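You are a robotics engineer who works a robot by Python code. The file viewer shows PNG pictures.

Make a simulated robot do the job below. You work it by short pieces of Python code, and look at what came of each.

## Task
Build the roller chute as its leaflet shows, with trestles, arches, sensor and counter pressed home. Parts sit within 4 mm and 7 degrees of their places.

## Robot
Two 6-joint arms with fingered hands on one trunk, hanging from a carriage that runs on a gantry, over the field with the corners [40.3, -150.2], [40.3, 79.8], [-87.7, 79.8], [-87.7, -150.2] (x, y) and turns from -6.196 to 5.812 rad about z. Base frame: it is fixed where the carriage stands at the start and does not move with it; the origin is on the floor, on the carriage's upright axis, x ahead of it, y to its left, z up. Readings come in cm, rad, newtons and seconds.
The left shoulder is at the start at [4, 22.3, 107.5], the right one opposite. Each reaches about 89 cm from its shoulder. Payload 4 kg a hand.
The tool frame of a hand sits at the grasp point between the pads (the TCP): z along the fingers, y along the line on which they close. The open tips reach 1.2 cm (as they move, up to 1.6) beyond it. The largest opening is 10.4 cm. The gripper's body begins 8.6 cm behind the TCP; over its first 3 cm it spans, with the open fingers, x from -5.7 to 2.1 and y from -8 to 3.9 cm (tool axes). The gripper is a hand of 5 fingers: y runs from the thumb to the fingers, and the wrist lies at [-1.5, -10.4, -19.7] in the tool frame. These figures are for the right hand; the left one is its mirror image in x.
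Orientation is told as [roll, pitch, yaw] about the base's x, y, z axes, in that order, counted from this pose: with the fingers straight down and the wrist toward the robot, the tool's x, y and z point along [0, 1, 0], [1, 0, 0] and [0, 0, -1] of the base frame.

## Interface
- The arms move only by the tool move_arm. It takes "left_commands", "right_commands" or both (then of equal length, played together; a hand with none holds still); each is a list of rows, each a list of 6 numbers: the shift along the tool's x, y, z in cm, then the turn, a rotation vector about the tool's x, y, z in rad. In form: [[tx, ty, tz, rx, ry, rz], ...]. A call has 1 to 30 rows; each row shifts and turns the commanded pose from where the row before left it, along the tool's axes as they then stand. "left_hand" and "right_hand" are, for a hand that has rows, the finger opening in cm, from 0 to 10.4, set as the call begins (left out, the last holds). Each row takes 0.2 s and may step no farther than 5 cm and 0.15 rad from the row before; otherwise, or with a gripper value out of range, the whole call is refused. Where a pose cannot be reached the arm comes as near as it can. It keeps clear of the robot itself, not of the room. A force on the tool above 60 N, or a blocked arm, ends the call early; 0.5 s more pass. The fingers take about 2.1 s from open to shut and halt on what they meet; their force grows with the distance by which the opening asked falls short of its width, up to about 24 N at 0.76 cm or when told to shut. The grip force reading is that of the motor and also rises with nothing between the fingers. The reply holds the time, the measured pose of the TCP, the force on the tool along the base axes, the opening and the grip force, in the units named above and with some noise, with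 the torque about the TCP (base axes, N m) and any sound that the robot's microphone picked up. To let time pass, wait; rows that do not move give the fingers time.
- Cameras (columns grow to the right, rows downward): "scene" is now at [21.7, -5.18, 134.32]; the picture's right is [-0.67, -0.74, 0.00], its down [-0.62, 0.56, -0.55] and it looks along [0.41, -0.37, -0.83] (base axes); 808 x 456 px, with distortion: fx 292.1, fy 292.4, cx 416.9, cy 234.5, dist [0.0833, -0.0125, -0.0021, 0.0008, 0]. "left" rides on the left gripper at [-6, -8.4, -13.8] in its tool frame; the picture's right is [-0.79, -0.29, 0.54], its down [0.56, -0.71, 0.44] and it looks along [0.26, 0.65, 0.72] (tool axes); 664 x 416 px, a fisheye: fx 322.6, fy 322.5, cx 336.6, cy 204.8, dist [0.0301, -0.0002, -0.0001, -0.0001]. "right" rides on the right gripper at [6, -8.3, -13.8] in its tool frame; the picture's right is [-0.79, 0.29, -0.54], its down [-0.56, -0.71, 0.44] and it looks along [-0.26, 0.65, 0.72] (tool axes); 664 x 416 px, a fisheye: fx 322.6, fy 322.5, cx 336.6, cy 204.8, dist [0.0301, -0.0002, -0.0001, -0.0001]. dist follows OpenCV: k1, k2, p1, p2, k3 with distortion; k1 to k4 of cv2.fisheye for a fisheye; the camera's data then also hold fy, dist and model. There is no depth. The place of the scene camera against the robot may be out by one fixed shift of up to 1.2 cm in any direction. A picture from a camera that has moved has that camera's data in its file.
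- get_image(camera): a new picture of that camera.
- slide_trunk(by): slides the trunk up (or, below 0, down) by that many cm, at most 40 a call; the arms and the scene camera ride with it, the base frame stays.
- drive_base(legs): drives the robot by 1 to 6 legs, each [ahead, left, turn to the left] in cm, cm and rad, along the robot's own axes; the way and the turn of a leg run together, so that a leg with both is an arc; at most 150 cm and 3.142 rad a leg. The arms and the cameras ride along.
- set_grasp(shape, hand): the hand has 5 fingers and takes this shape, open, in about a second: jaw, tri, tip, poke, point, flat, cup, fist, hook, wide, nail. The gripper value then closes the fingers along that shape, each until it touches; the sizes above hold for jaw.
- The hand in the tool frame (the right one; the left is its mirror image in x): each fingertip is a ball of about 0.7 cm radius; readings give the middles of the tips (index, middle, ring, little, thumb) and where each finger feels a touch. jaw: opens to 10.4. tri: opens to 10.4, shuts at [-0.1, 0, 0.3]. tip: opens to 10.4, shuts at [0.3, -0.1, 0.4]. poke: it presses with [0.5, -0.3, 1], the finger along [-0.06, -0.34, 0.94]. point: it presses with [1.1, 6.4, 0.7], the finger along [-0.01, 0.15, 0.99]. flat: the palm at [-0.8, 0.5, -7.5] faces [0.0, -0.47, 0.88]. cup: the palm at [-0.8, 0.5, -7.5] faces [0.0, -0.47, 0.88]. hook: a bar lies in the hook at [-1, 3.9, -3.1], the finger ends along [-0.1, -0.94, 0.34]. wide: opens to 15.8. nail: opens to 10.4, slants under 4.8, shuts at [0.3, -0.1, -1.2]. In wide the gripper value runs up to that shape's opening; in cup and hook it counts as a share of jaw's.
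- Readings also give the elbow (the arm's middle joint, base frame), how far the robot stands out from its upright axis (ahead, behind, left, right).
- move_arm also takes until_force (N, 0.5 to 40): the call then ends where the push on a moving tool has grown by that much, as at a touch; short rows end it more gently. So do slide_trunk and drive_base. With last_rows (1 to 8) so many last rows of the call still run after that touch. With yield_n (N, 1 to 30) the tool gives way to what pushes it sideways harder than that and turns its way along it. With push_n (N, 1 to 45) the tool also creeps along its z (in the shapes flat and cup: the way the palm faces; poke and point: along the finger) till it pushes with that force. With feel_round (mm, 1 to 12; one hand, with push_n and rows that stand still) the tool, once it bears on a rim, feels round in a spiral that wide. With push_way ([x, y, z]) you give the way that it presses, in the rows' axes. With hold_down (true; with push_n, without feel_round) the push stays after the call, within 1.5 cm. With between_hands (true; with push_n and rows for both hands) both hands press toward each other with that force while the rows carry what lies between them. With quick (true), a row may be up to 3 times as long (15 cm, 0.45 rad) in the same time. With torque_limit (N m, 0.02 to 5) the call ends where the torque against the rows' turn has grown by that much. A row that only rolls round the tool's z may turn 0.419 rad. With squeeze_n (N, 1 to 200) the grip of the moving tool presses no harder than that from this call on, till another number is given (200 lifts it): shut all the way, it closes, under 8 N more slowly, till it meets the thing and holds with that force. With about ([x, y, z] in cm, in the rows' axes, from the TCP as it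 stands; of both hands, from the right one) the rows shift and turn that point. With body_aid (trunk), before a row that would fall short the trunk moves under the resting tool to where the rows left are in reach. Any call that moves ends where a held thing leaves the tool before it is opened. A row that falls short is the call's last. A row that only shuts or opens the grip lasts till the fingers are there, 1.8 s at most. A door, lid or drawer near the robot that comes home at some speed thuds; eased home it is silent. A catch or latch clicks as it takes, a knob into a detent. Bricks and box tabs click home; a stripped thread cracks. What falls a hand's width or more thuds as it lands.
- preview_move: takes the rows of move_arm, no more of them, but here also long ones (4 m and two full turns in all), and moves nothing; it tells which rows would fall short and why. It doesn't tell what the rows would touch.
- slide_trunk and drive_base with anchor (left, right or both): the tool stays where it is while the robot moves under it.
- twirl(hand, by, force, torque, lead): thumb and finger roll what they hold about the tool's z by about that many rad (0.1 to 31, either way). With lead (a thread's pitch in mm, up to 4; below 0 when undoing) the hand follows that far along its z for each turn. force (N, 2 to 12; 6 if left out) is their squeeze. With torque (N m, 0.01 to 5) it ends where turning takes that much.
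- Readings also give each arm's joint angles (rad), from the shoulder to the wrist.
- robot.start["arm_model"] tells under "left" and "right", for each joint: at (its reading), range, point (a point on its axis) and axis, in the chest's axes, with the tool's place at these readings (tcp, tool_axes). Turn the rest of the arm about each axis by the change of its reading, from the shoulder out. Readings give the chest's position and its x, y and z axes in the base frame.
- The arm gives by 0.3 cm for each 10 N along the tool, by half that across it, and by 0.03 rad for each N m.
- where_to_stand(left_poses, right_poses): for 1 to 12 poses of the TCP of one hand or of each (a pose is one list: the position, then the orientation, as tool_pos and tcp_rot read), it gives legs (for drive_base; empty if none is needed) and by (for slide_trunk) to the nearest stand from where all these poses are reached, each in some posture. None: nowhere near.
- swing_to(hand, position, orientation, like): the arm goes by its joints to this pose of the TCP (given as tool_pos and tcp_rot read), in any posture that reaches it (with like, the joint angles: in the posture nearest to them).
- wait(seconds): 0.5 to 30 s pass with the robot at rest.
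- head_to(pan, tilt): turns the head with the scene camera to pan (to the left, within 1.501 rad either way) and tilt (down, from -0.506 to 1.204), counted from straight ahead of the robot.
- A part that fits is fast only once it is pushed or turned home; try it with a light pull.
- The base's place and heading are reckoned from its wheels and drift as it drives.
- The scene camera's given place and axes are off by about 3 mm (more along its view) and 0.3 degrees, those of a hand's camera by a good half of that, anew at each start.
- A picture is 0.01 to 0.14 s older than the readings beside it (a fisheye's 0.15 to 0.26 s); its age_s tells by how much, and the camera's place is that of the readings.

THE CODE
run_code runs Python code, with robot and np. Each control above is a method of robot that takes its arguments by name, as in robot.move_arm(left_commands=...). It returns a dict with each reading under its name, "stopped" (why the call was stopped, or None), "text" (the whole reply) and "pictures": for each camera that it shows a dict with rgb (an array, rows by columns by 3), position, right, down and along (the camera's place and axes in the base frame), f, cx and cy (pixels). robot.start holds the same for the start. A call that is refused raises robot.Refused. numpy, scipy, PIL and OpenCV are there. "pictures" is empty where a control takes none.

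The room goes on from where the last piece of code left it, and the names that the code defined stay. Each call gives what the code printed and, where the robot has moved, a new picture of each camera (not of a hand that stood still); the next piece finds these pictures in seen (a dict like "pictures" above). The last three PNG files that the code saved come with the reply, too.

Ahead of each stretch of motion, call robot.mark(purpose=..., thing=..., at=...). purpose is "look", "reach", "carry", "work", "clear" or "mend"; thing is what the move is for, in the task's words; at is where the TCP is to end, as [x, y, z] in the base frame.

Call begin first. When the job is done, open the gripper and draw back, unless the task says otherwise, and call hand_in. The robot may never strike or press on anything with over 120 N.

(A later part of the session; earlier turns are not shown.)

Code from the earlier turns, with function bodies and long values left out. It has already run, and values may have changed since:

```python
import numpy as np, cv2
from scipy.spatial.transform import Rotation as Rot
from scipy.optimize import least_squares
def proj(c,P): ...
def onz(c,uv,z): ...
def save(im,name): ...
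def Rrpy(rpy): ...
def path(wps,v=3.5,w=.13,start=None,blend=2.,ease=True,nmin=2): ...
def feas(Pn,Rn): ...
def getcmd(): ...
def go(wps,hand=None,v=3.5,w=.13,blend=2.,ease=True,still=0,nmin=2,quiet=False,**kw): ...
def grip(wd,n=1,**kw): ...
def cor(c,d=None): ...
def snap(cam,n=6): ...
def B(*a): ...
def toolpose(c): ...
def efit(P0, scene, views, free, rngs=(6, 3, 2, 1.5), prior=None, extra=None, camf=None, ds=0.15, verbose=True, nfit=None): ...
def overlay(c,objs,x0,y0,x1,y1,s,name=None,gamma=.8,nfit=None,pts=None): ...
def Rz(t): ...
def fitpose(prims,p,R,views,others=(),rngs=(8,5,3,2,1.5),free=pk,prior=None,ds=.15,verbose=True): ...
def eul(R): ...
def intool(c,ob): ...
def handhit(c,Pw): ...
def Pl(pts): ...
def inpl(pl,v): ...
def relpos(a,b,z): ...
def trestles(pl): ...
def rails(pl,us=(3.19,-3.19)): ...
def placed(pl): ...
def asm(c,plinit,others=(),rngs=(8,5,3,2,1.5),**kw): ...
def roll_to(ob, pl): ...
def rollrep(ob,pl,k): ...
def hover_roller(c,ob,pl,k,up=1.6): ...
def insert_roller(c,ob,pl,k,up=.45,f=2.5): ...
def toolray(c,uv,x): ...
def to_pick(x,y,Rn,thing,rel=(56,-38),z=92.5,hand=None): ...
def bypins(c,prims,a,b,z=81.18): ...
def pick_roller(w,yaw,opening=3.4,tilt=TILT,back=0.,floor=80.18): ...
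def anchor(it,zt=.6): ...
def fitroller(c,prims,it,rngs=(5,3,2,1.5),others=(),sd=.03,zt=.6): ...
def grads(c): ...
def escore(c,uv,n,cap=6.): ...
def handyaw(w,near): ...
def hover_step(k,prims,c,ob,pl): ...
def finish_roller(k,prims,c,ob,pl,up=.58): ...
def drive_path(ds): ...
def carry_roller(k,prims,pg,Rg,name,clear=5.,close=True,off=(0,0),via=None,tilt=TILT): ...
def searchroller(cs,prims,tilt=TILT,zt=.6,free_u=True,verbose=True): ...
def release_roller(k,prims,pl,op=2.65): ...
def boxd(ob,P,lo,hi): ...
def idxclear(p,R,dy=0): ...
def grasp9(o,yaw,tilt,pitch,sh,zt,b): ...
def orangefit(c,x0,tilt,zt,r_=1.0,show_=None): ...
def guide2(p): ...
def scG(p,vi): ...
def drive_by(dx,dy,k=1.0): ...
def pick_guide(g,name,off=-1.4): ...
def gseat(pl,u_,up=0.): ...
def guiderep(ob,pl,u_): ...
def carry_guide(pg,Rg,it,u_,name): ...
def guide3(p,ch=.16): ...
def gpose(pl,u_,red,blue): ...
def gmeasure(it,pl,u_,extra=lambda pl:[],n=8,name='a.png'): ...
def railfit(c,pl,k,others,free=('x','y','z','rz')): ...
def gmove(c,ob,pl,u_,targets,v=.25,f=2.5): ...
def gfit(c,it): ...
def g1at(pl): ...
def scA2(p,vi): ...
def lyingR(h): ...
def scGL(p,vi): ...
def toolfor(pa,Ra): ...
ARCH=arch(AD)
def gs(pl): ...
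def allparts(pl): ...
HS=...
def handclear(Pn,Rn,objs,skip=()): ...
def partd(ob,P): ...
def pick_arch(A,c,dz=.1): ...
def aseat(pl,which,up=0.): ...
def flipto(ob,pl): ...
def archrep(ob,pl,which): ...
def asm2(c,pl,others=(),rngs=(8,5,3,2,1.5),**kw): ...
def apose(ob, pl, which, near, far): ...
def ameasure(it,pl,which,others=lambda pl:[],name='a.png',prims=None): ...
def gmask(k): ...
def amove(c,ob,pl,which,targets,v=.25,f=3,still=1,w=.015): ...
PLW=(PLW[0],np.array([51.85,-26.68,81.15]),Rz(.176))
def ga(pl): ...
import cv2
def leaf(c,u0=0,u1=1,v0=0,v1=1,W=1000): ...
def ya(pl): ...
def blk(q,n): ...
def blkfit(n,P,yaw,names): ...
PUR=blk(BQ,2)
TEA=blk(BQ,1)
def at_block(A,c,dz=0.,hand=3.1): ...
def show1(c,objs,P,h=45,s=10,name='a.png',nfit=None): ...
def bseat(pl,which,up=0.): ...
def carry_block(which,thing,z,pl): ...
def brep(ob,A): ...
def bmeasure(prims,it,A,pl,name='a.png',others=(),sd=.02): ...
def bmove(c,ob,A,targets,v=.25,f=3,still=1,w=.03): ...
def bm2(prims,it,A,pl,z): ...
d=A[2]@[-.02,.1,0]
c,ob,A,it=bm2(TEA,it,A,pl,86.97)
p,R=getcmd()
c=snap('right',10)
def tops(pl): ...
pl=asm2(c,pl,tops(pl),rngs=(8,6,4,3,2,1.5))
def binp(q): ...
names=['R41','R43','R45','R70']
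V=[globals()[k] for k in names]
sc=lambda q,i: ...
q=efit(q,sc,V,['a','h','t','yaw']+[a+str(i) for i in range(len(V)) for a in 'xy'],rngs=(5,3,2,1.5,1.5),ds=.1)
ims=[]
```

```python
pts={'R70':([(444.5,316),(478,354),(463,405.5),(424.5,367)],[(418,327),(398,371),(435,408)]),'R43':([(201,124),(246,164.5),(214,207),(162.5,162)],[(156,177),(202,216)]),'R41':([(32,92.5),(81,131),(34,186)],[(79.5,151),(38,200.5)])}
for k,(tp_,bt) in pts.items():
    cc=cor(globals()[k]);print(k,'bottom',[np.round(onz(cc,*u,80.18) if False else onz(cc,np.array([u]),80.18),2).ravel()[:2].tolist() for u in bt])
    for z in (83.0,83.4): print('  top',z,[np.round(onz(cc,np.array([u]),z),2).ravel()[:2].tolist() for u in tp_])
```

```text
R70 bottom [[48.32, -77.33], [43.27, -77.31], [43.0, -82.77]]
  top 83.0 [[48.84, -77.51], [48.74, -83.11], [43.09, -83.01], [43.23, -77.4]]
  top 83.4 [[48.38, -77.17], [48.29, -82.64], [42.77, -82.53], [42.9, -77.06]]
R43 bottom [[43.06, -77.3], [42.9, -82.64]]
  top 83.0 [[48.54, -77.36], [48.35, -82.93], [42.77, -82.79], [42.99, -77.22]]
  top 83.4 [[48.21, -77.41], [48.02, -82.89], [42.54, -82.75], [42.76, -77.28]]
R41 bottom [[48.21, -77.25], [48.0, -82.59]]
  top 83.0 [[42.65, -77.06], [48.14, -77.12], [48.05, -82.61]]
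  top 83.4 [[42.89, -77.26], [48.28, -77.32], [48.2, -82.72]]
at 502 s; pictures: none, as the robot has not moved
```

```python
def binp(q):
    a,h,t=q['a'],q['h'],q['t'];i=a-t
    return [B(-a,a,-a,a,0,h),Pl([[-i,-i,h+.001],[i,-i,h+.001],[i,i,h+.001],[-i,i,h+.001],[-i,-i,h+.001]])]
q=dict(a=2.75,h=3.15,t=.3,yaw=-.02,z=80.18)
for i,v in enumerate(V):
    o=fitpose(binp(q)[:1],np.array([45.6,-80,80.18]),Rz(-.02),[v],free=('x','y'),rngs=(6,4,3),verbose=False);q['x%d'%i],q['y%d'%i]=o[1][:2]
sc=lambda q,i:[(binp(q),np.array([q['x%d'%i],q['y%d'%i],q['z']]),Rz(q['yaw']))]
q=efit(q,sc,V,['a','h','t','yaw']+[a+str(i) for i in range(len(V)) for a in 'xy'],rngs=(2,1.5,1.5,1.2),ds=.1)
ims=[]
for i,v in enumerate(V):
    o=sc(q,i);uv=proj(cor(v),o[0][1]+[0,0,1.6])[0].astype(int);x0=int(np.clip(uv[0]-65,0,534));y0=int(np.clip(uv[1]-65,0,286))
    ims.append(overlay(v,o,x0,y0,x0+130,y0+130,5,None))
save(np.vstack([np.hstack(ims[:2]),np.hstack(ims[2:])]),'a.png');QB=q;BIN=binp(q)
pl=(pl[0],np.array([51.9,-26.68,81.2]),Rz(.1765))
objs=rails(pl)+gs(pl)+tops(pl)+trestles(pl)
def HSo(w):
    d=(w-2.9)/2;out=[]
    for i,(cn,r) in enumerate(HS):
        cn=np.array(cn,float)
        k={0:1,1:.85,2:.5,4:1,5:.85,6:.5,13:-1,14:-.8,15:-.45}.get(i,0);out.append((cn+[0,k*d,0],r))
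    return out
def hclear(p,R,w,objs):
    H=HSo(w);C=np.array([h[0] for h in H]);rad=np.array([h[1] for h in H]);P=C@R.T+p
    D=np.min([partd(o,P) for o in objs],0)-rad;i=D.argmin();return round(D[i],2),int(i)
for roll in (0,.15,.3,-.15):
    R=Rrpy([roll,-.07,.1765]);print(roll,np.round(R[:,2],2),[ (off,min(hclear(inpl(pl,[0,27.52+off,z]),R,7,objs) for z in np.arange(1.9,14,.5))) for off in (0,.6,1.2)])
```

```text
n 1636 rms 0.31 | a=2.710(0.004) h=3.000(0.014) t=0.269(0.006) yaw=-0.016(0.002) x0=45.511(0.009) y0=-79.977(0.008) x1=45.465(0.011) y1=-80.137(0.007) x2=45.655(0.006) y2=-80.234(0.006) x3=45.693(0.013) y3=-80.003(0.014)
0 [ 0.07  0.01 -1.  ] [(0, (np.float64(-0.02), 10)), (0.6, (np.float64(-0.02), 10)), (1.2, (np.float64(0.18), 10))]
0.15 [ 0.04  0.16 -0.99] [(0, (np.float64(-0.48), 8)), (0.6, (np.float64(-0.07), 10)), (1.2, (np.float64(-0.07), 10))]
0.3 [ 0.01  0.3  -0.95] [(0, (np.float64(-1.58), 17)), (0.6, (np.float64(-0.98), 17)), (1.2, (np.float64(-0.38), 17))]
-0.15 [ 0.09 -0.13 -0.99] [(0, (np.float64(0.18), 10)), (0.6, (np.float64(0.43), 10)), (1.2, (np.float64(0.82), 10))]
at 502 s; pictures: a.png
```

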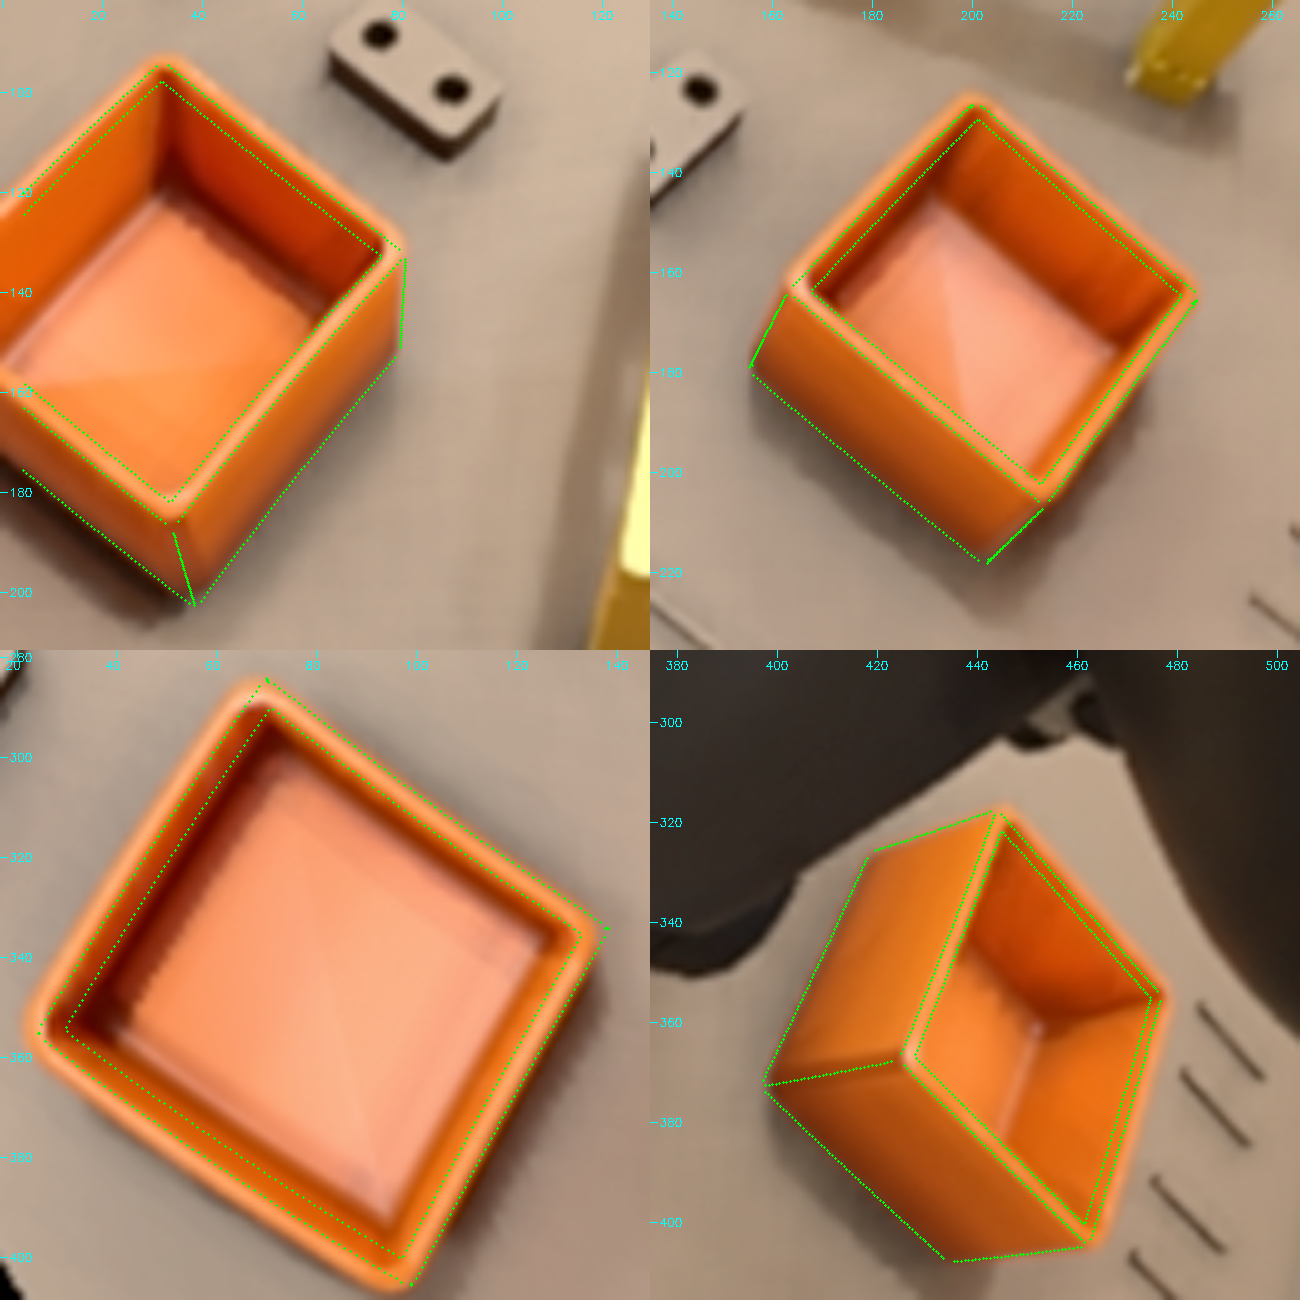

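```python
q=dict(QB);q.update(a=2.78,h=3.3,t=.32)
sc1=lambda q,i:[(binp(q)[:1],np.array([q['x%d'%i],q['y%d'%i],q['z']]),Rz(q['yaw']))]
q=efit(q,sc,V,['a','h','t','yaw']+[a+str(i) for i in range(len(V)) for a in 'xy'],rngs=(1.3,1.2,1.2),ds=.1)
ims=[]
for i,v in enumerate(V):
    o=sc(q,i);uv=proj(cor(v),o[0][1]+[0,0,1.6])[0].astype(int);x0=int(np.clip(uv[0]-65,0,534));y0=int(np.clip(uv[1]-65,0,286))
    ims.append(overlay(v,o,x0,y0,x0+130,y0+130,5,None))
save(np.vstack([np.hstack(ims[:2]),np.hstack(ims[2:])]),'a.png');QB2=q
for roll in (-.2,-.3,-.4):
    R=Rrpy([roll,-.07,.1765]);print(roll,[(off,min(hclear(inpl(pl,[0,27.52+off,z]),R,7,objs) for z in np.arange(1.9,14,.5))) for off in (0,.5,1.)])
    for yaw in (-.02,.1765):
        R=Rrpy([roll,-.07,yaw]);rows,Pn,Rn_=path([(relpos(56,-38,99),R),(relpos(56,-38,82.5),R)],3,.13,start=getcmd());print('   ',yaw,feas(Pn,Rn_))
```

```text
n 1533 rms 0.28 | a=2.671(0.004) h=3.394(0.014) t=0.256(0.006) yaw=-0.015(0.002) x0=45.504(0.010) y0=-79.886(0.009) x1=45.444(0.011) y1=-80.151(0.008) x2=45.669(0.006) y2=-80.226(0.006) x3=45.640(0.013) y3=-79.934(0.014)
-0.2 [(0, (np.float64(0.36), 10)), (0.5, (np.float64(0.61), 10)), (1.0, (np.float64(0.95), 10))]
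    -0.02 (np.float64(0.4065098388768462), np.float64(0.003763285612851606))
    0.1765 (np.float64(0.440287545622305), np.float64(0.0035639492998665433))
-0.3 [(0, (np.float64(0.84), 10)), (0.5, (np.float64(1.15), 10)), (1.0, (np.float64(1.51), 10))]
    -0.02 (np.float64(0.3887917751327538), np.float64(0.004342716870211047))
    0.1765 (np.float64(0.41447303823079223), np.float64(0.004226817313433221))
-0.4 [(0, (np.float64(1.36), 10)), (0.5, (np.float64(1.71), 10)), (1.0, (np.float64(2.1), 10))]
    -0.02 (np.float64(0.3634574654001304), np.float64(0.005142418669656552))
    0.1765 (np.float64(0.3791954342991982), np.float64(0.005081514441496666))
at 502 s; pictures: a.png
```

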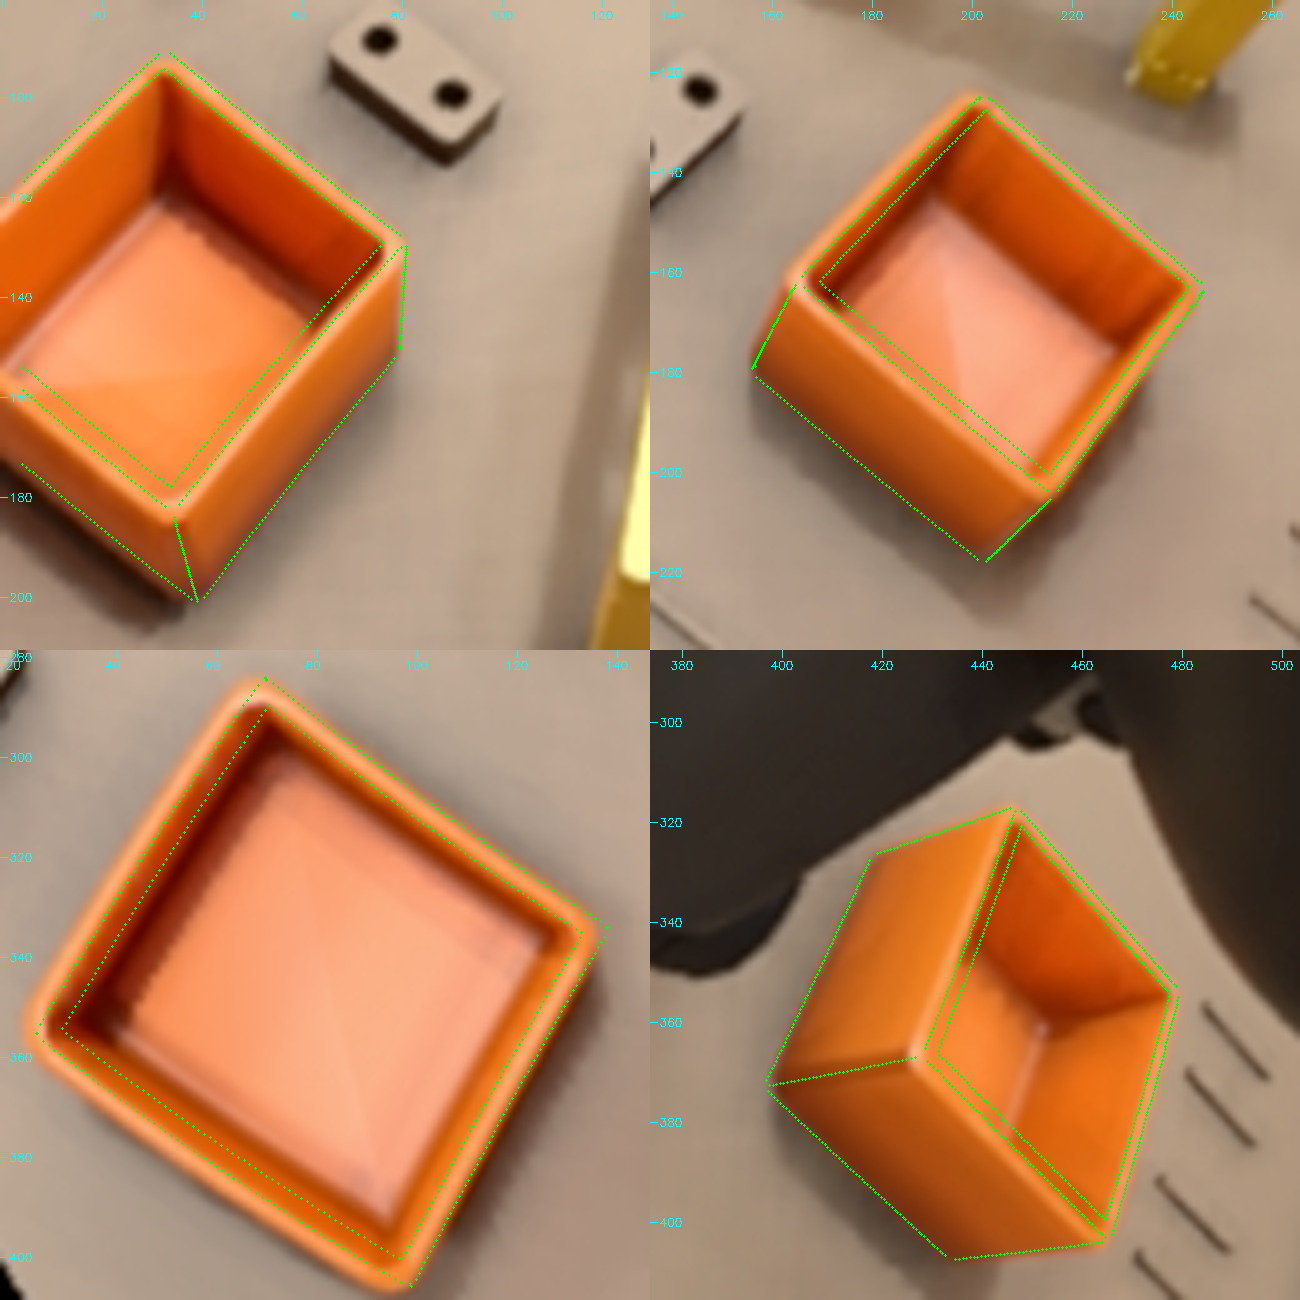

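```python
from scipy import ndimage as ndi
def osil(c,P,th=None,h=80):
    im=np.asarray(c['rgb']).astype(np.float32);uv=proj(cor(c),np.array(P))[0]
    up=cv2.resize(im,None,fx=4,fy=4,interpolation=cv2.INTER_CUBIC);S=(up[...,0]-up[...,2])/(up[...,0]+8);Hh=(up[...,0]-up[...,1])/(up[...,0]+8)
    m=(S>(th or .47))&(Hh>.27)&(up[...,0]>60);m=ndi.binary_opening(m,iterations=2);lab,n=ndi.label(m)
    yy,xx=np.mgrid[:m.shape[0],:m.shape[1]];near=np.hypot(xx/4-uv[0],yy/4-uv[1])<35
    k=np.bincount(lab[near&m]).argmax();m=ndi.binary_fill_holes(lab==k)
    g=cv2.GaussianBlur(cv2.resize(m.astype(np.float32),(664,416),interpolation=cv2.INTER_AREA),(0,0),.6)
    d=dict(c);d={k:v for k,v in d.items() if not k.startswith('_')};d['rgb']=np.repeat((30+200*g)[...,None],3,2).astype(np.asarray(c['rgb']).dtype);return d
print(V[0].keys())
VS=[osil(v,[45.6,-80,81.8]) for v in V]
q=dict(QB);q.update(a=2.75,h=3.2)
q=efit(q,sc1,VS,['a','h','yaw']+[a+str(i) for i in range(len(V)) for a in 'xy'],rngs=(3,2,1.5,1.2),ds=.1)
ims=[]
for i,v in enumerate(V):
    o=sc1(q,i);uv=proj(cor(v),o[0][1]+[0,0,1.6])[0].astype(int);x0=int(np.clip(uv[0]-65,0,534));y0=int(np.clip(uv[1]-65,0,286))
    ims.append(np.vstack([overlay(v,o,x0,y0,x0+130,y0+130,3,None),overlay(VS[i],o,x0,y0,x0+130,y0+130,3,None)]))
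save(np.hstack(ims),'a.png');QB3=q
```

```text
dict_keys(['position', 'right', 'down', 'along', 'f', 'cx', 'cy', 'fy', 'dist', 'model', 'age_s', 'rgb', 'psd', 'cam', 'base', 'keys', 'tips', 'rd', 'lin'])
n 1157 rms 0.27 | a=2.712(0.004) h=3.002(0.015) yaw=-0.016(0.002) x0=45.501(0.010) y0=-79.975(0.009) x1=45.468(0.012) y1=-80.144(0.008) x2=45.649(0.007) y2=-80.215(0.007) x3=45.691(0.013) y3=-80.003(0.014)
at 502 s; pictures: a.png
```

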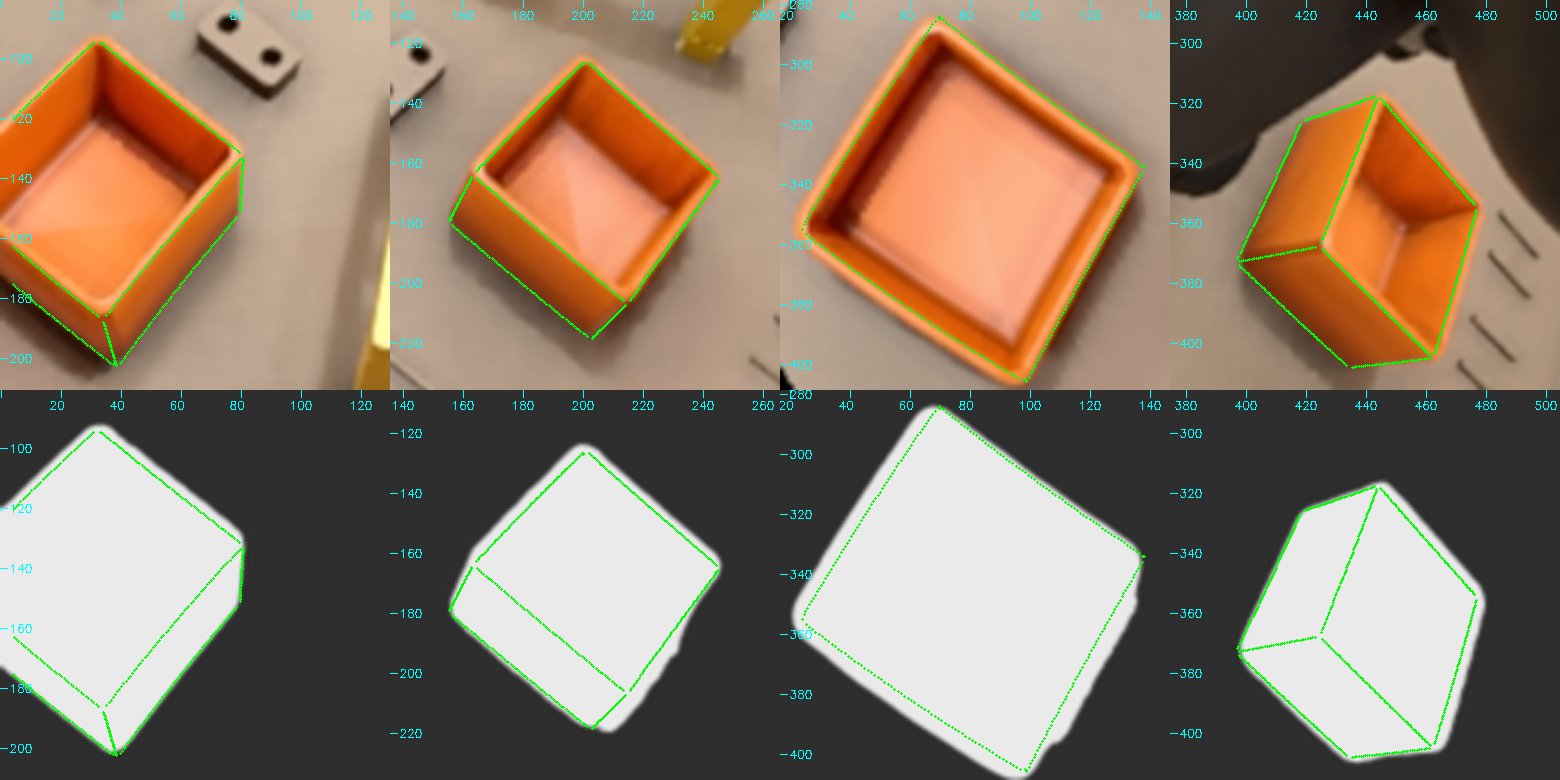

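```python
def osil(c,P=None,lo=62,hi=112):
    im=np.asarray(c['rgb']).astype(np.float32);g=np.clip((im[...,0]-im[...,2]-lo)/(hi-lo),0,1)
    m=ndi.binary_erosion(ndi.binary_fill_holes(g>.5),iterations=1);g[m]=1
    d={k:v for k,v in c.items() if k not in('lin','raw')};d['rgb']=np.repeat((30+200*g)[...,None],3,2).astype(np.asarray(c['rgb']).dtype);return d
VS=[osil(v) for v in V]
q=dict(QB);q.update(a=2.8,h=3.2)
q=efit(q,sc1,VS,['a','h','yaw']+[a+str(i) for i in range(len(V)) for a in 'xy'],rngs=(4,3,2,1.5,1.2),ds=.1)
ims=[]
for i,v in enumerate(V):
    o=sc1(q,i);uv=proj(cor(v),o[0][1]+[0,0,1.6])[0].astype(int);x0=int(np.clip(uv[0]-65,0,534));y0=int(np.clip(uv[1]-65,0,286))
    ims.append(np.vstack([overlay(v,o,x0,y0,x0+130,y0+130,3,None),overlay(VS[i],o,x0,y0,x0+130,y0+130,3,None)]))
save(np.hstack(ims),'a.png');QB3=q
```

```text
n 770 rms 0.29 | a=2.890(0.006) h=3.033(0.024) yaw=-0.015(0.002) x0=45.220(0.014) y0=-79.879(0.014) x1=45.792(0.016) y1=-80.036(0.011) x2=45.539(0.007) y2=-80.115(0.006) x3=46.024(0.017) y3=-80.254(0.017)
at 502 s; pictures: a.png
```

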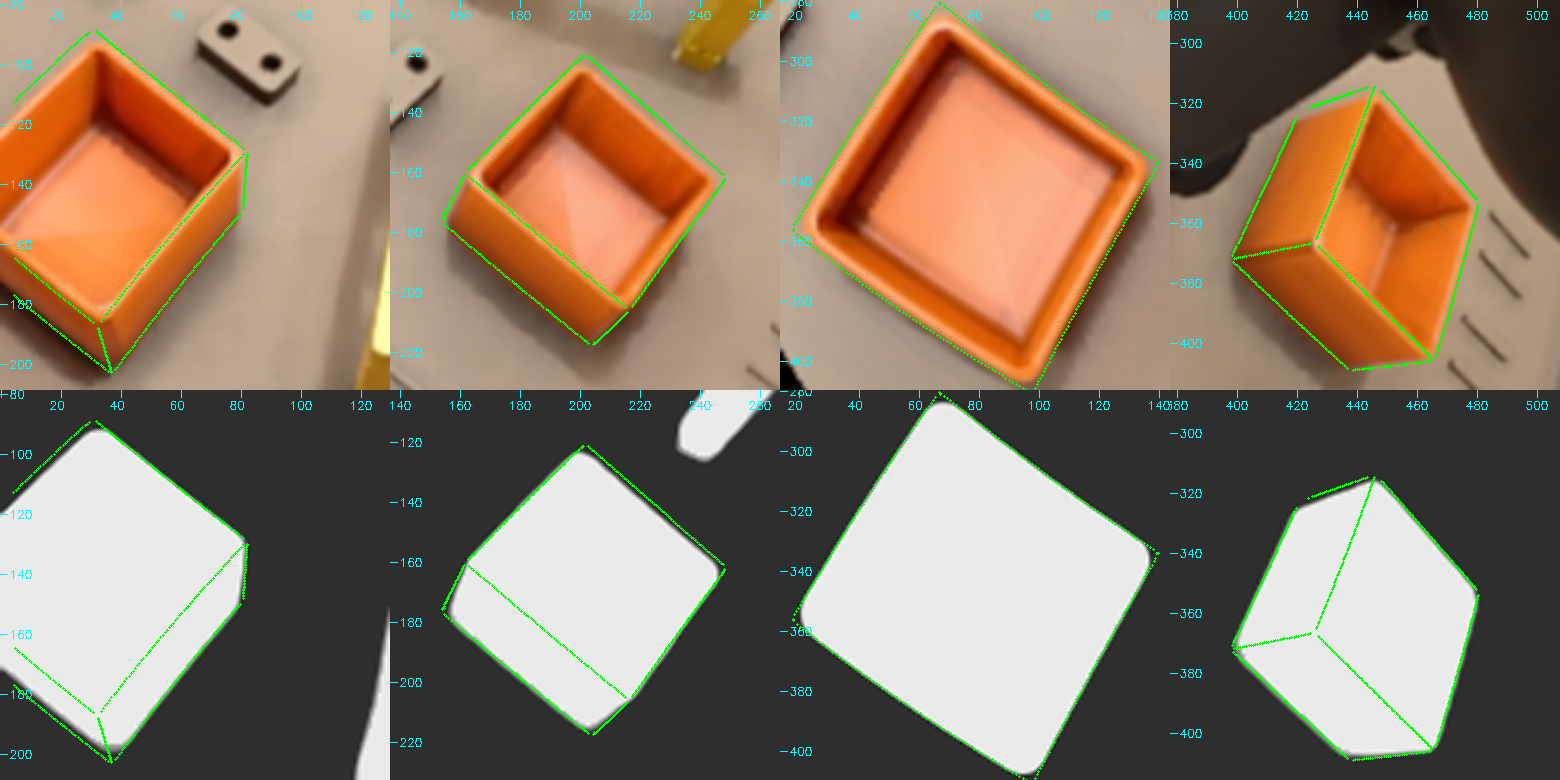

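```python
def contour(c,P,mask_hand=True):
    g=osil(c)['rgb'][...,0].astype(np.float32);up=cv2.resize(g,None,fx=4,fy=4,interpolation=cv2.INTER_LINEAR)>130
    lab,n=ndi.label(up);uv=proj(cor(c),np.array(P))[0];yy,xx=np.mgrid[:up.shape[0],:up.shape[1]];near=np.hypot(xx/4-uv[0],yy/4-uv[1])<25
    k=np.bincount(lab[near&up]).argmax();cs,_=cv2.findContours((lab==k).astype(np.uint8),cv2.RETR_EXTERNAL,cv2.CHAIN_APPROX_NONE)
    p=(max(cs,key=len)[::4,0]+.5)/4-.5;return p[(p[:,0]>3)&(p[:,0]<660)&(p[:,1]>3)&(p[:,1]<412)]
def rsq(a,r,z):
    o=[]
    for k,(sx,sy) in enumerate([(1,1),(-1,1),(-1,-1),(1,-1)]):
        for t in np.linspace(0,np.pi/2,4)+k*np.pi/2: o.append([sx*(a-r)+r*np.cos(t),sy*(a-r)+r*np.sin(t),z])
    return np.array(o)
from scipy.spatial import ConvexHull
def hulld(cc,Pw,uv):
    o=np.array(cc['position']);ax=Pw.mean(0)-o;ax/=np.linalg.norm(ax);e1=np.cross(ax,[.3,.1,1]);e1/=np.linalg.norm(e1);e2=np.cross(ax,e1)
    f=lambda D:np.c_[D@e1,D@e2]/(D@ax)[:,None]*322
    H=ConvexHull(f(Pw-o));Q=f(uv);return (Q@H.equations[:,:2].T+H.equations[:,2]).max(1)
def rays(cc,uv):
    return np.array([np.ravel(onz(cc,np.array([u]),cc['position'][2]-10))[:3]-cc['position'] for u in uv])
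V2=[globals()[k] for k in ('R41','R43','R45','R70','R37')];CC=[cor(v) for v in V2];RY=[rays(cc,contour(v,[45.6,-80,81.8])) for v,cc in zip(V2,CC)]
def res(x):
    a0,a1,h,r,yaw,X,Y=x[:7];out=[]
    for i,(cc,ry) in enumerate(zip(CC,RY)):
        Pw=np.vstack([rsq(a0,r,0),rsq(a1,r,h)])@Rz(yaw).T+[X+x[7+2*i],Y+x[8+2*i],80.18];out.append(hulld(cc,Pw,ry))
    return np.concatenate(out+[x[7:]/.02])
s=least_squares(res,[2.7,2.8,3.2,.2,-.015,45.6,-80]+[0]*10,loss='soft_l1',f_scale=.5);print(np.round(s.x,3),np.median(np.abs(s.fun)))
```

```text
[  2.622   2.86    3.215   0.063  -0.015  45.504 -80.026  -0.007   0.06   -0.004  -0.02    0.044  -0.091   0.243  -0.001  -0.098   0.128] 0.20276889735087344
at 502 s; pictures: none, as the robot has not moved
```

```python
BD=dict(a0=2.62,a1=2.86,h=3.21)
def binpts(p,R): return np.vstack([rsq(BD['a0'],.06,0),rsq(BD['a1'],.06,BD['h'])])@R.T+p
Rb=Rrpy([-.3,-.04,-.015]);pb=np.array([45.55,-80.03+.6,82.9])
c=to_pick(pb[0],pb[1],Rb,'orange bin',z=99.8,hand=7.6)
r=go([(pb+[0,0,5.],Rb)],v=3,still=1)
c=snap('right',8);R73=c
def bindraw(c,p,R,extra=(),name='a.png',h=100,s=5):
    P=[]
    for a,z in ((BD['a0'],0),(BD['a1'],BD['h'])):
        Q=np.array([[a,a,z],[-a,a,z],[-a,-a,z],[a,-a,z],[a,a,z]]);P+=[Q[i]*(1-t)+Q[i+1]*t for i in range(4) for t in np.linspace(0,1,25)]
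    uv=proj(cor(c),np.array(P)@R.T+p);m=proj(cor(c),p+R@[0,0,1.5])[0].astype(int);x0=int(np.clip(m[0]-h,0,664-2*h));y0=int(np.clip(m[1]-h,0,416-2*h))
    im=overlay(c,list(extra),x0,y0,x0+2*h,y0+2*h,s,None,gamma=.8,nfit=min(1,len(extra))).copy() if len(extra) else cv2.resize(np.asarray(c['rgb'])[y0:y0+2*h,x0:x0+2*h].astype(np.uint8),None,fx=s,fy=s,interpolation=cv2.INTER_CUBIC)
    for u in uv: cv2.circle(im,(int((u[0]-x0+.5)*s),int((u[1]-y0+.5)*s)),1,(0,255,255),-1)
    save(im,name)
bindraw(c,np.array([45.55,-80.03,80.18]),Rz(-.015))
```

```text
t=505.2; tool_pos=[48.92, -7.56, 99.76]; tcp_rot=[-0.305, -0.042, -0.016]; contact_force=[0.2, 0.3, -0.2]; width=7.38; finger_force=0.1
t=509.2; tool_pos=[44.84, -79.92, 99.69]; tcp_rot=[-0.304, -0.041, -0.02]; contact_force=[0.3, 0.1, -0.1]; width=7.38; finger_force=0.0
t=511.2; tool_pos=[45.72, -79.51, 88.02]; tcp_rot=[-0.298, -0.04, -0.013]; contact_force=[0.4, -0.1, -0.4]; width=7.38; finger_force=0.0
at 511 s; pictures: scene, right, left, a.png
```

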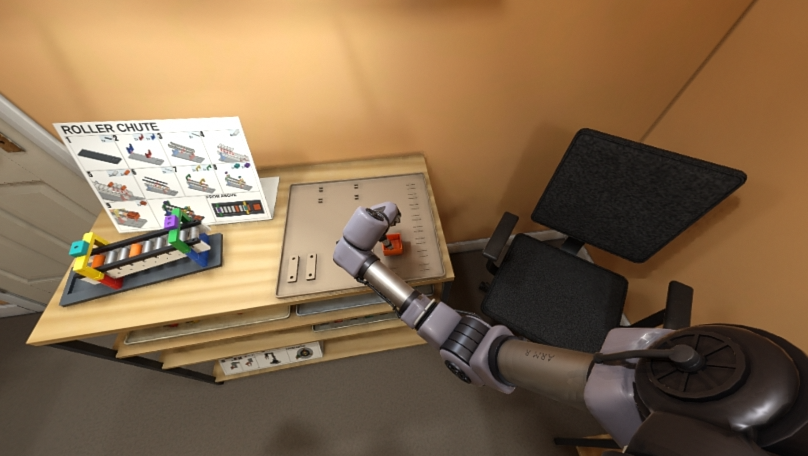

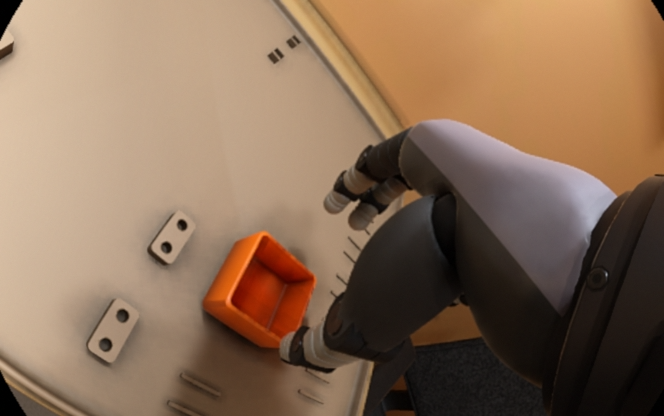

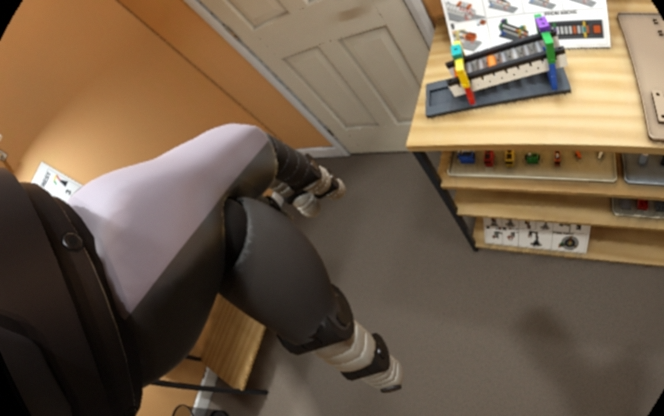

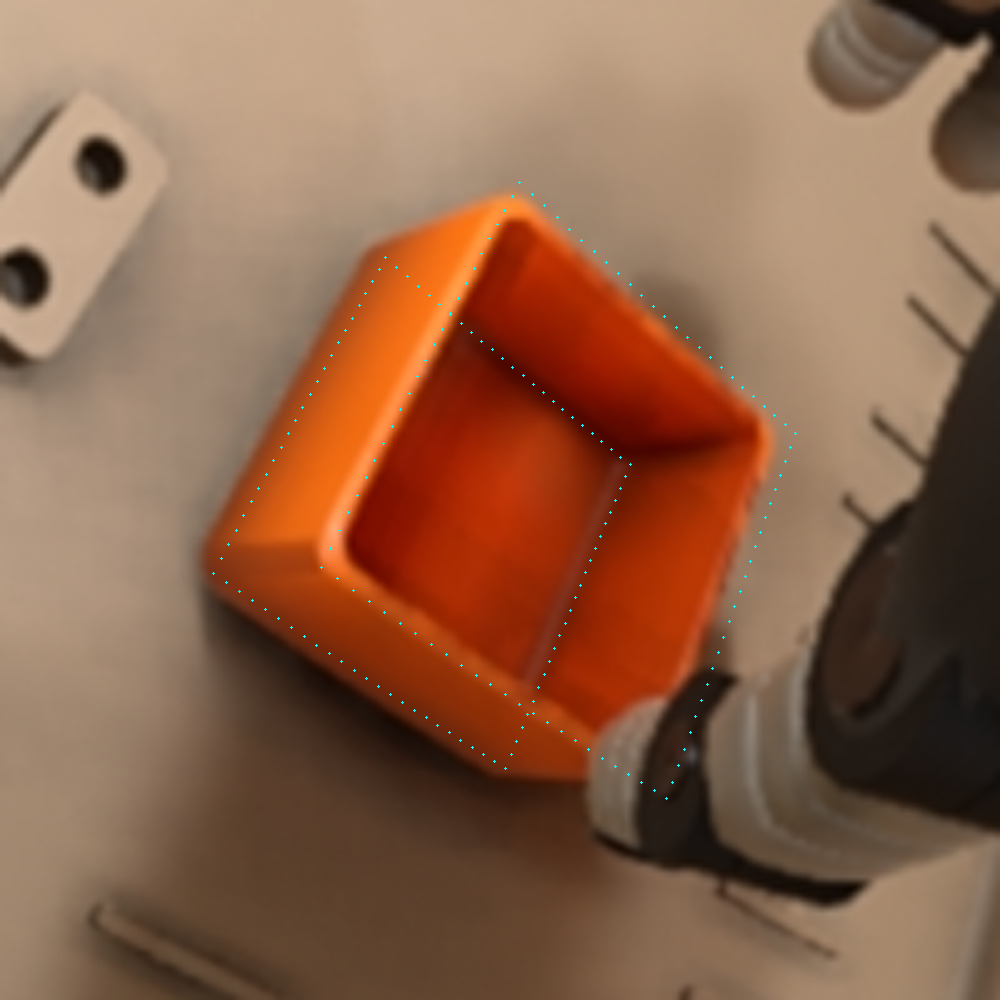

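```python
def binrays(c,P,tipr=20):
    uv=contour(c,P);cc=cor(c);ry=rays(cc,uv);u=ry/np.linalg.norm(ry,axis=1)[:,None]
    bad=handhit(cc,cc['position']+u*30)
    tp,tR=toolpose(c)
    for t in np.array(c['tips'])[[0,1,4]]: bad|=np.linalg.norm(uv-proj(cc,tp+tR@t)[0],axis=1)<tipr
    return cc,ry[~bad],uv[~bad]
V2=[globals()[k] for k in ('R41','R43','R45','R70','R37','R73')];Z=[binrays(v,[45.6,-80,81.8]) for v in V2];CC=[z[0] for z in Z];RY=[z[1] for z in Z]
s=least_squares(res,[2.7,2.8,3.2,.3,-.015,45.6,-80]+[0]*12,loss='soft_l1',f_scale=.5);print(np.round(s.x,3),np.median(np.abs(s.fun)))
BD=dict(a0=s.x[0],a1=s.x[1],h=s.x[2],r=abs(s.x[3]))
def binpts(p,R): return np.vstack([rsq(BD['a0'],BD['r'],0),rsq(BD['a1'],BD['r'],BD['h'])])@R.T+p
def binfit(c,p,R,sd=(9,9,.05,.002,.002,9)):
    cc,ry,uv=binrays(c,p+R@[0,0,1.6])
    f=lambda x:(p+x[:3],Rot.from_rotvec(x[3:]).as_matrix()@R)
    s=least_squares(lambda x:np.r_[hulld(cc,binpts(*f(x)),ry),x/np.array(sd)],np.zeros(6),loss='soft_l1',f_scale=.5,x_scale=[1,1,1,.2,.2,.2])
    print('n',len(ry),'med %.2f'%np.median(np.abs(s.fun)),np.round(s.x,3));return f(s.x)
bp,bR=binfit(c,np.array([45.55,-80.03,80.18]),Rz(-.015));print(bp,eul(bR));bindraw(c,bp,bR)
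```

```text
[  2.68    2.872   3.124   0.199  -0.015  45.531 -79.997  -0.083   0.078   0.02   -0.046   0.012  -0.119   0.281  -0.094  -0.112   0.047  -0.009
   0.168] 0.21157589977996594
n 257 med 0.18 [-0.022  0.196 -0.016  0.001 -0.     0.001]
[ 45.528 -79.834  80.164] [ 0.001 -0.    -0.014]
at 511 s; pictures: a.png
```

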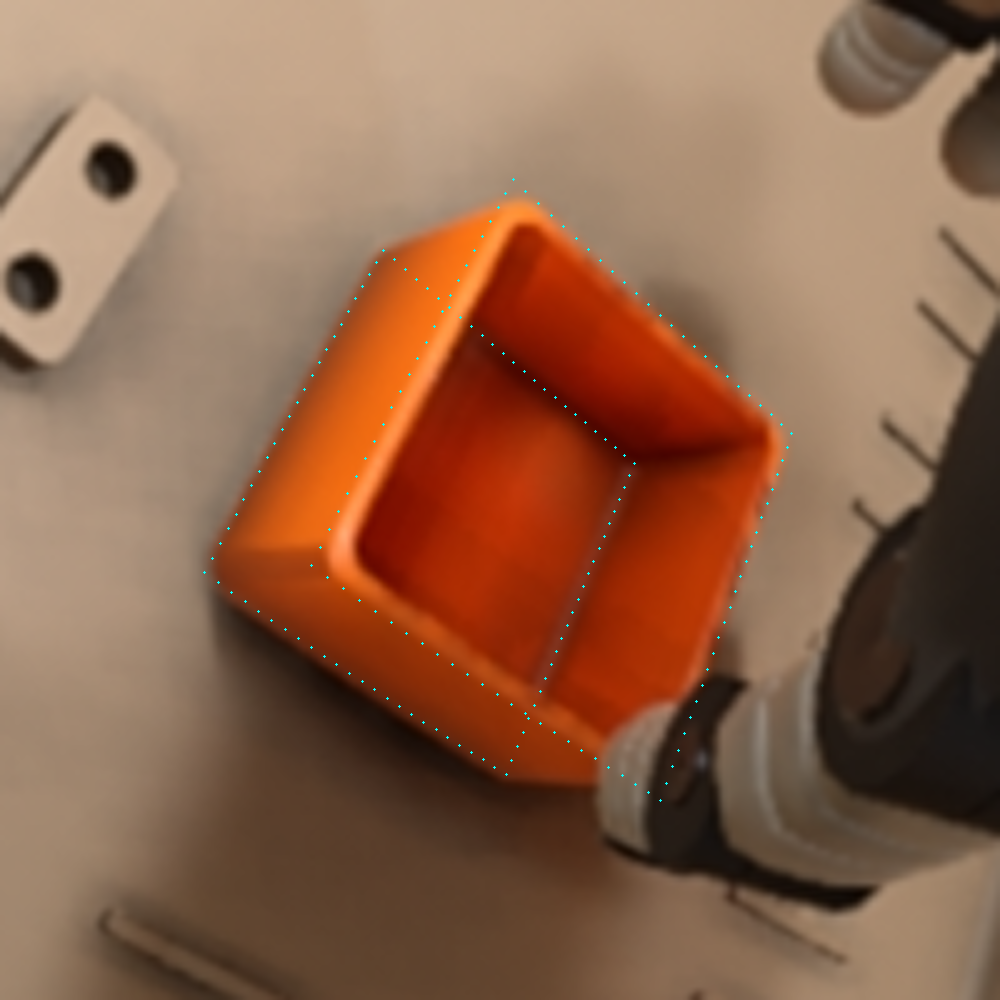

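```python
pg=np.array([bp[0]+.03,bp[1]+.62,82.85])+(getcmd()[0]-toolpose(c)[0])*.5
robot.mark(purpose='reach',thing='orange bin',at=[float(v) for v in pg])
r=go([(pg+[0,0,2.],Rb),(pg,Rb)],v=.9,until_force=3,blend=0);print(r.get('right_touch'),r['right_fingertips'])
c=snap('right',6);bp,bR=binfit(c,bp,bR);m=intool(c,(0,bp+[0,0,2.2],bR))[0];print(m)
if not r['stopped'] and abs(m[1])<.4:
    grip(0,squeeze_n=7)
    c=snap('right',8);bp,bR=binfit(c,bp,bR,sd=(9,9,.1,.05,.05,9));print(bp,eul(bR))
bindraw(c,bp,bR)
```

```text
t=514.0; tool_pos=[45.48, -79.35, 82.96]; tcp_rot=[-0.298, -0.04, -0.013]; contact_force=[0.0, 0.0, -0.5]; width=7.38; finger_force=0.1
None [[0.91, 4.49, 0.44], [-1.05, 4.45, 0.4], [-2.58, -0.67, -5.52], [-4.22, -1.01, -6.26], [0.0, -4.55, 0.27]]
n 164 med 1.18 [ 1.264 -1.272 -1.984  0.     0.     0.057]
[-1.036  1.121  3.111]
at 514 s; pictures: scene, right, a.png
```

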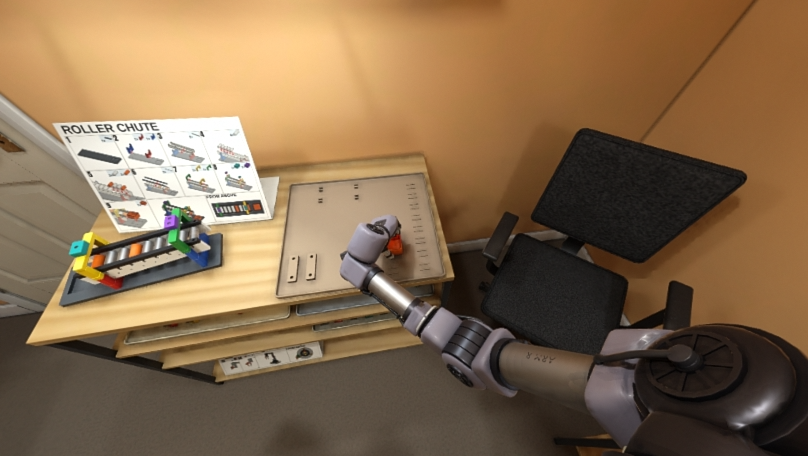

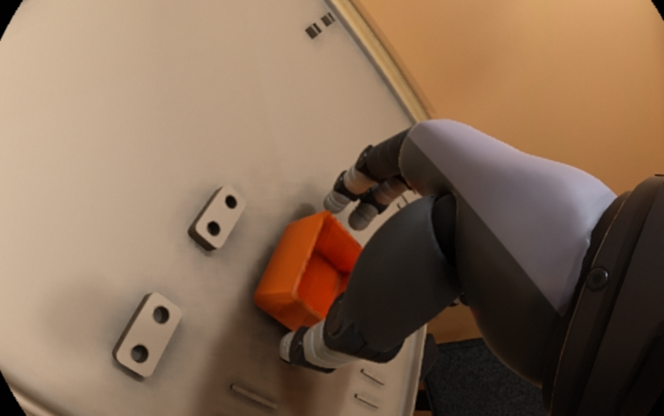

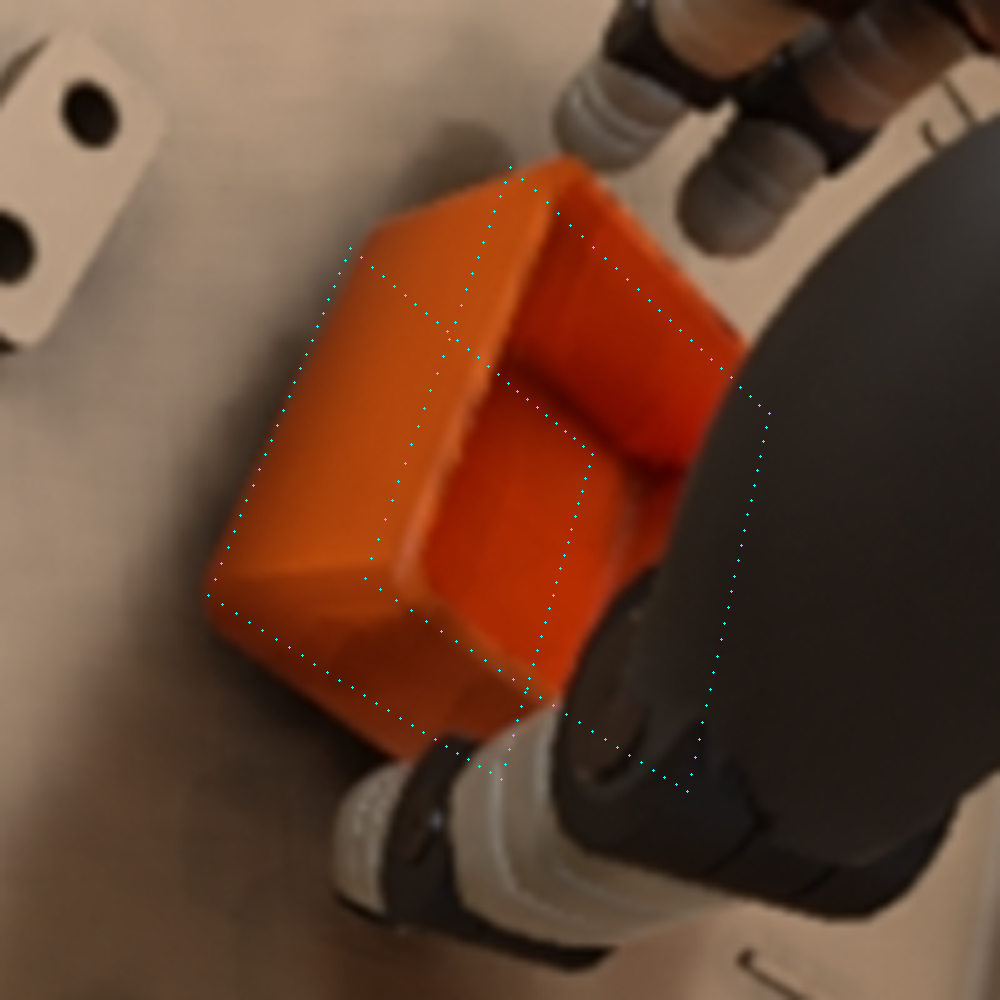

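```python
HM=np.array([(352,236),(357,248),(345,268),(338,286),(326,300),(320,315),(296,322),(284,330),(276,350),(300,380),(500,380),(500,200)],np.float32)
def binfit(c,p,R,sd=(9,9,.05,.002,.002,9),hm=HM):
    cc,ry,uv=binrays(c,p+R@[0,0,1.6],tipr=14);k=np.array([cv2.pointPolygonTest(hm,(float(a),float(b)),True)<-1 for a,b in uv]);ry=ry[k]
    f=lambda x:(p+x[:3],Rot.from_rotvec(x[3:]).as_matrix()@R);x=np.zeros(6)
    for sg in (3,1.5,.6):
        def rr(x):
            d=hulld(cc,binpts(*f(x)),ry);return np.r_[np.sign(d)*sg*np.sqrt(np.log1p((d/sg)**2)),x/np.array(sd)]
        s=least_squares(rr,x,x_scale=[1,1,1,.2,.2,.2]);x=s.x
    print('n',len(ry),'med %.2f'%np.median(np.abs(s.fun)),np.round(s.x,3));return f(s.x)
bp,bR=binfit(c,np.array([45.53,-79.83,80.17]),Rz(-.014),sd=(9,9,.02,.002,.002,.01));m=intool(c,(0,bp+[0,0,2.2],bR))[0];print(m,bp);bindraw(c,bp,bR)
```

```text
n 186 med 0.33 [ 0.077 -0.231 -0.017  0.     0.     0.001]
[-0.644  0.004  0.878] [ 45.607 -80.061  80.153]
at 514 s; pictures: a.png
```

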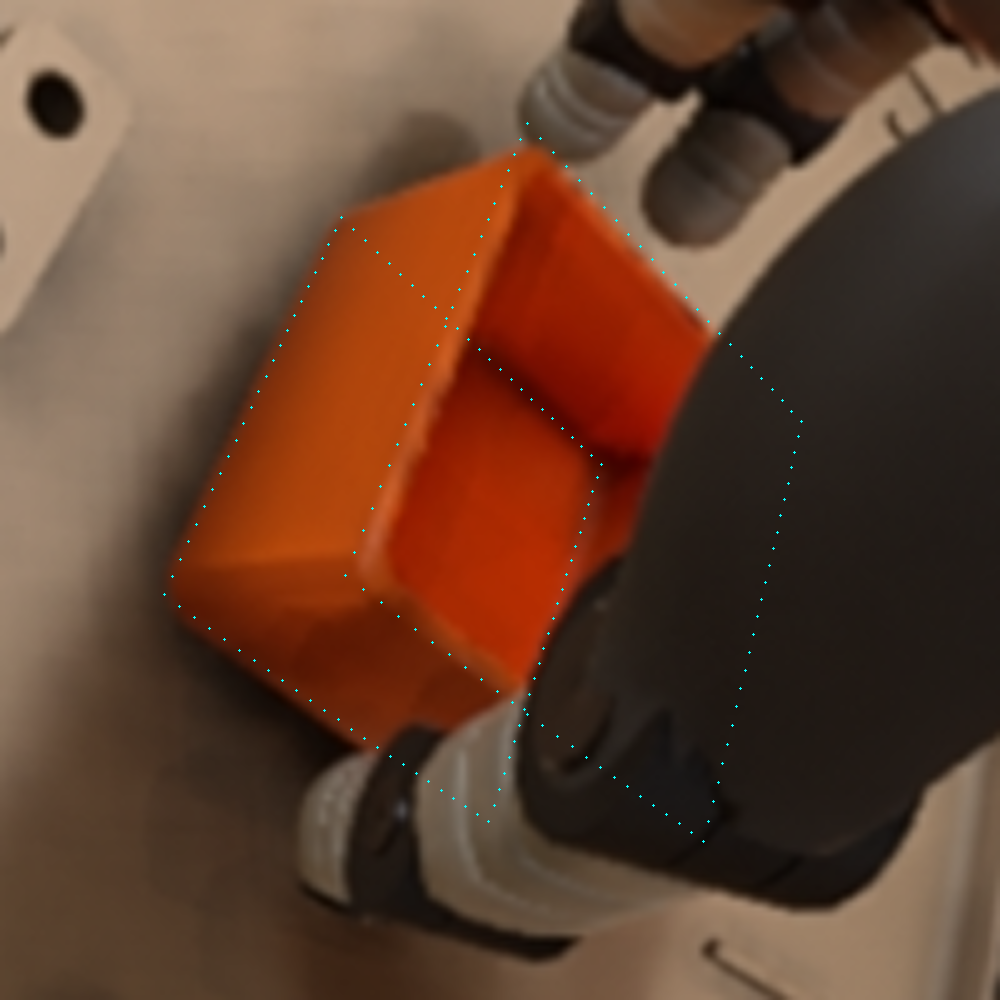

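```python
r=grip(0,squeeze_n=7)
c=snap('right',8);R74=c
HM2=np.array([(340,205),(352,236),(357,248),(345,268),(338,282),(322,294),(312,306),(292,312),(280,322),(276,350),(300,380),(500,380),(500,200)],np.float32)
bp,bR=binfit(c,bp,bR,sd=(9,9,.05,.02,.02,.05),hm=HM2);print(bp,eul(bR));bindraw(c,bp,bR)
```

```text
t=515.3; tool_pos=[45.48, -79.33, 82.96]; tcp_rot=[-0.298, -0.04, -0.013]; contact_force=[-0.2, 0.3, 0.6]; width=5.35; finger_force=6.3
[[0.88, 3.31, 0.35], [-0.99, 3.24, 0.41], [-2.62, -0.7, -5.64], [-4.19, -0.87, -6.24], [0.02, -3.61, 0.28]] [('right_touch', [[0.74, 2.75, 0.37], [-1.02, 2.8, 0.28], None, None, [-0.04, -3.02, 0.28]])]
n 172 med 0.32 [ 0.248 -0.014 -0.045  0.01   0.018 -0.022]
[ 45.855 -80.074  80.108] [ 0.01   0.019 -0.035]
at 515 s; pictures: scene, right, a.png
```

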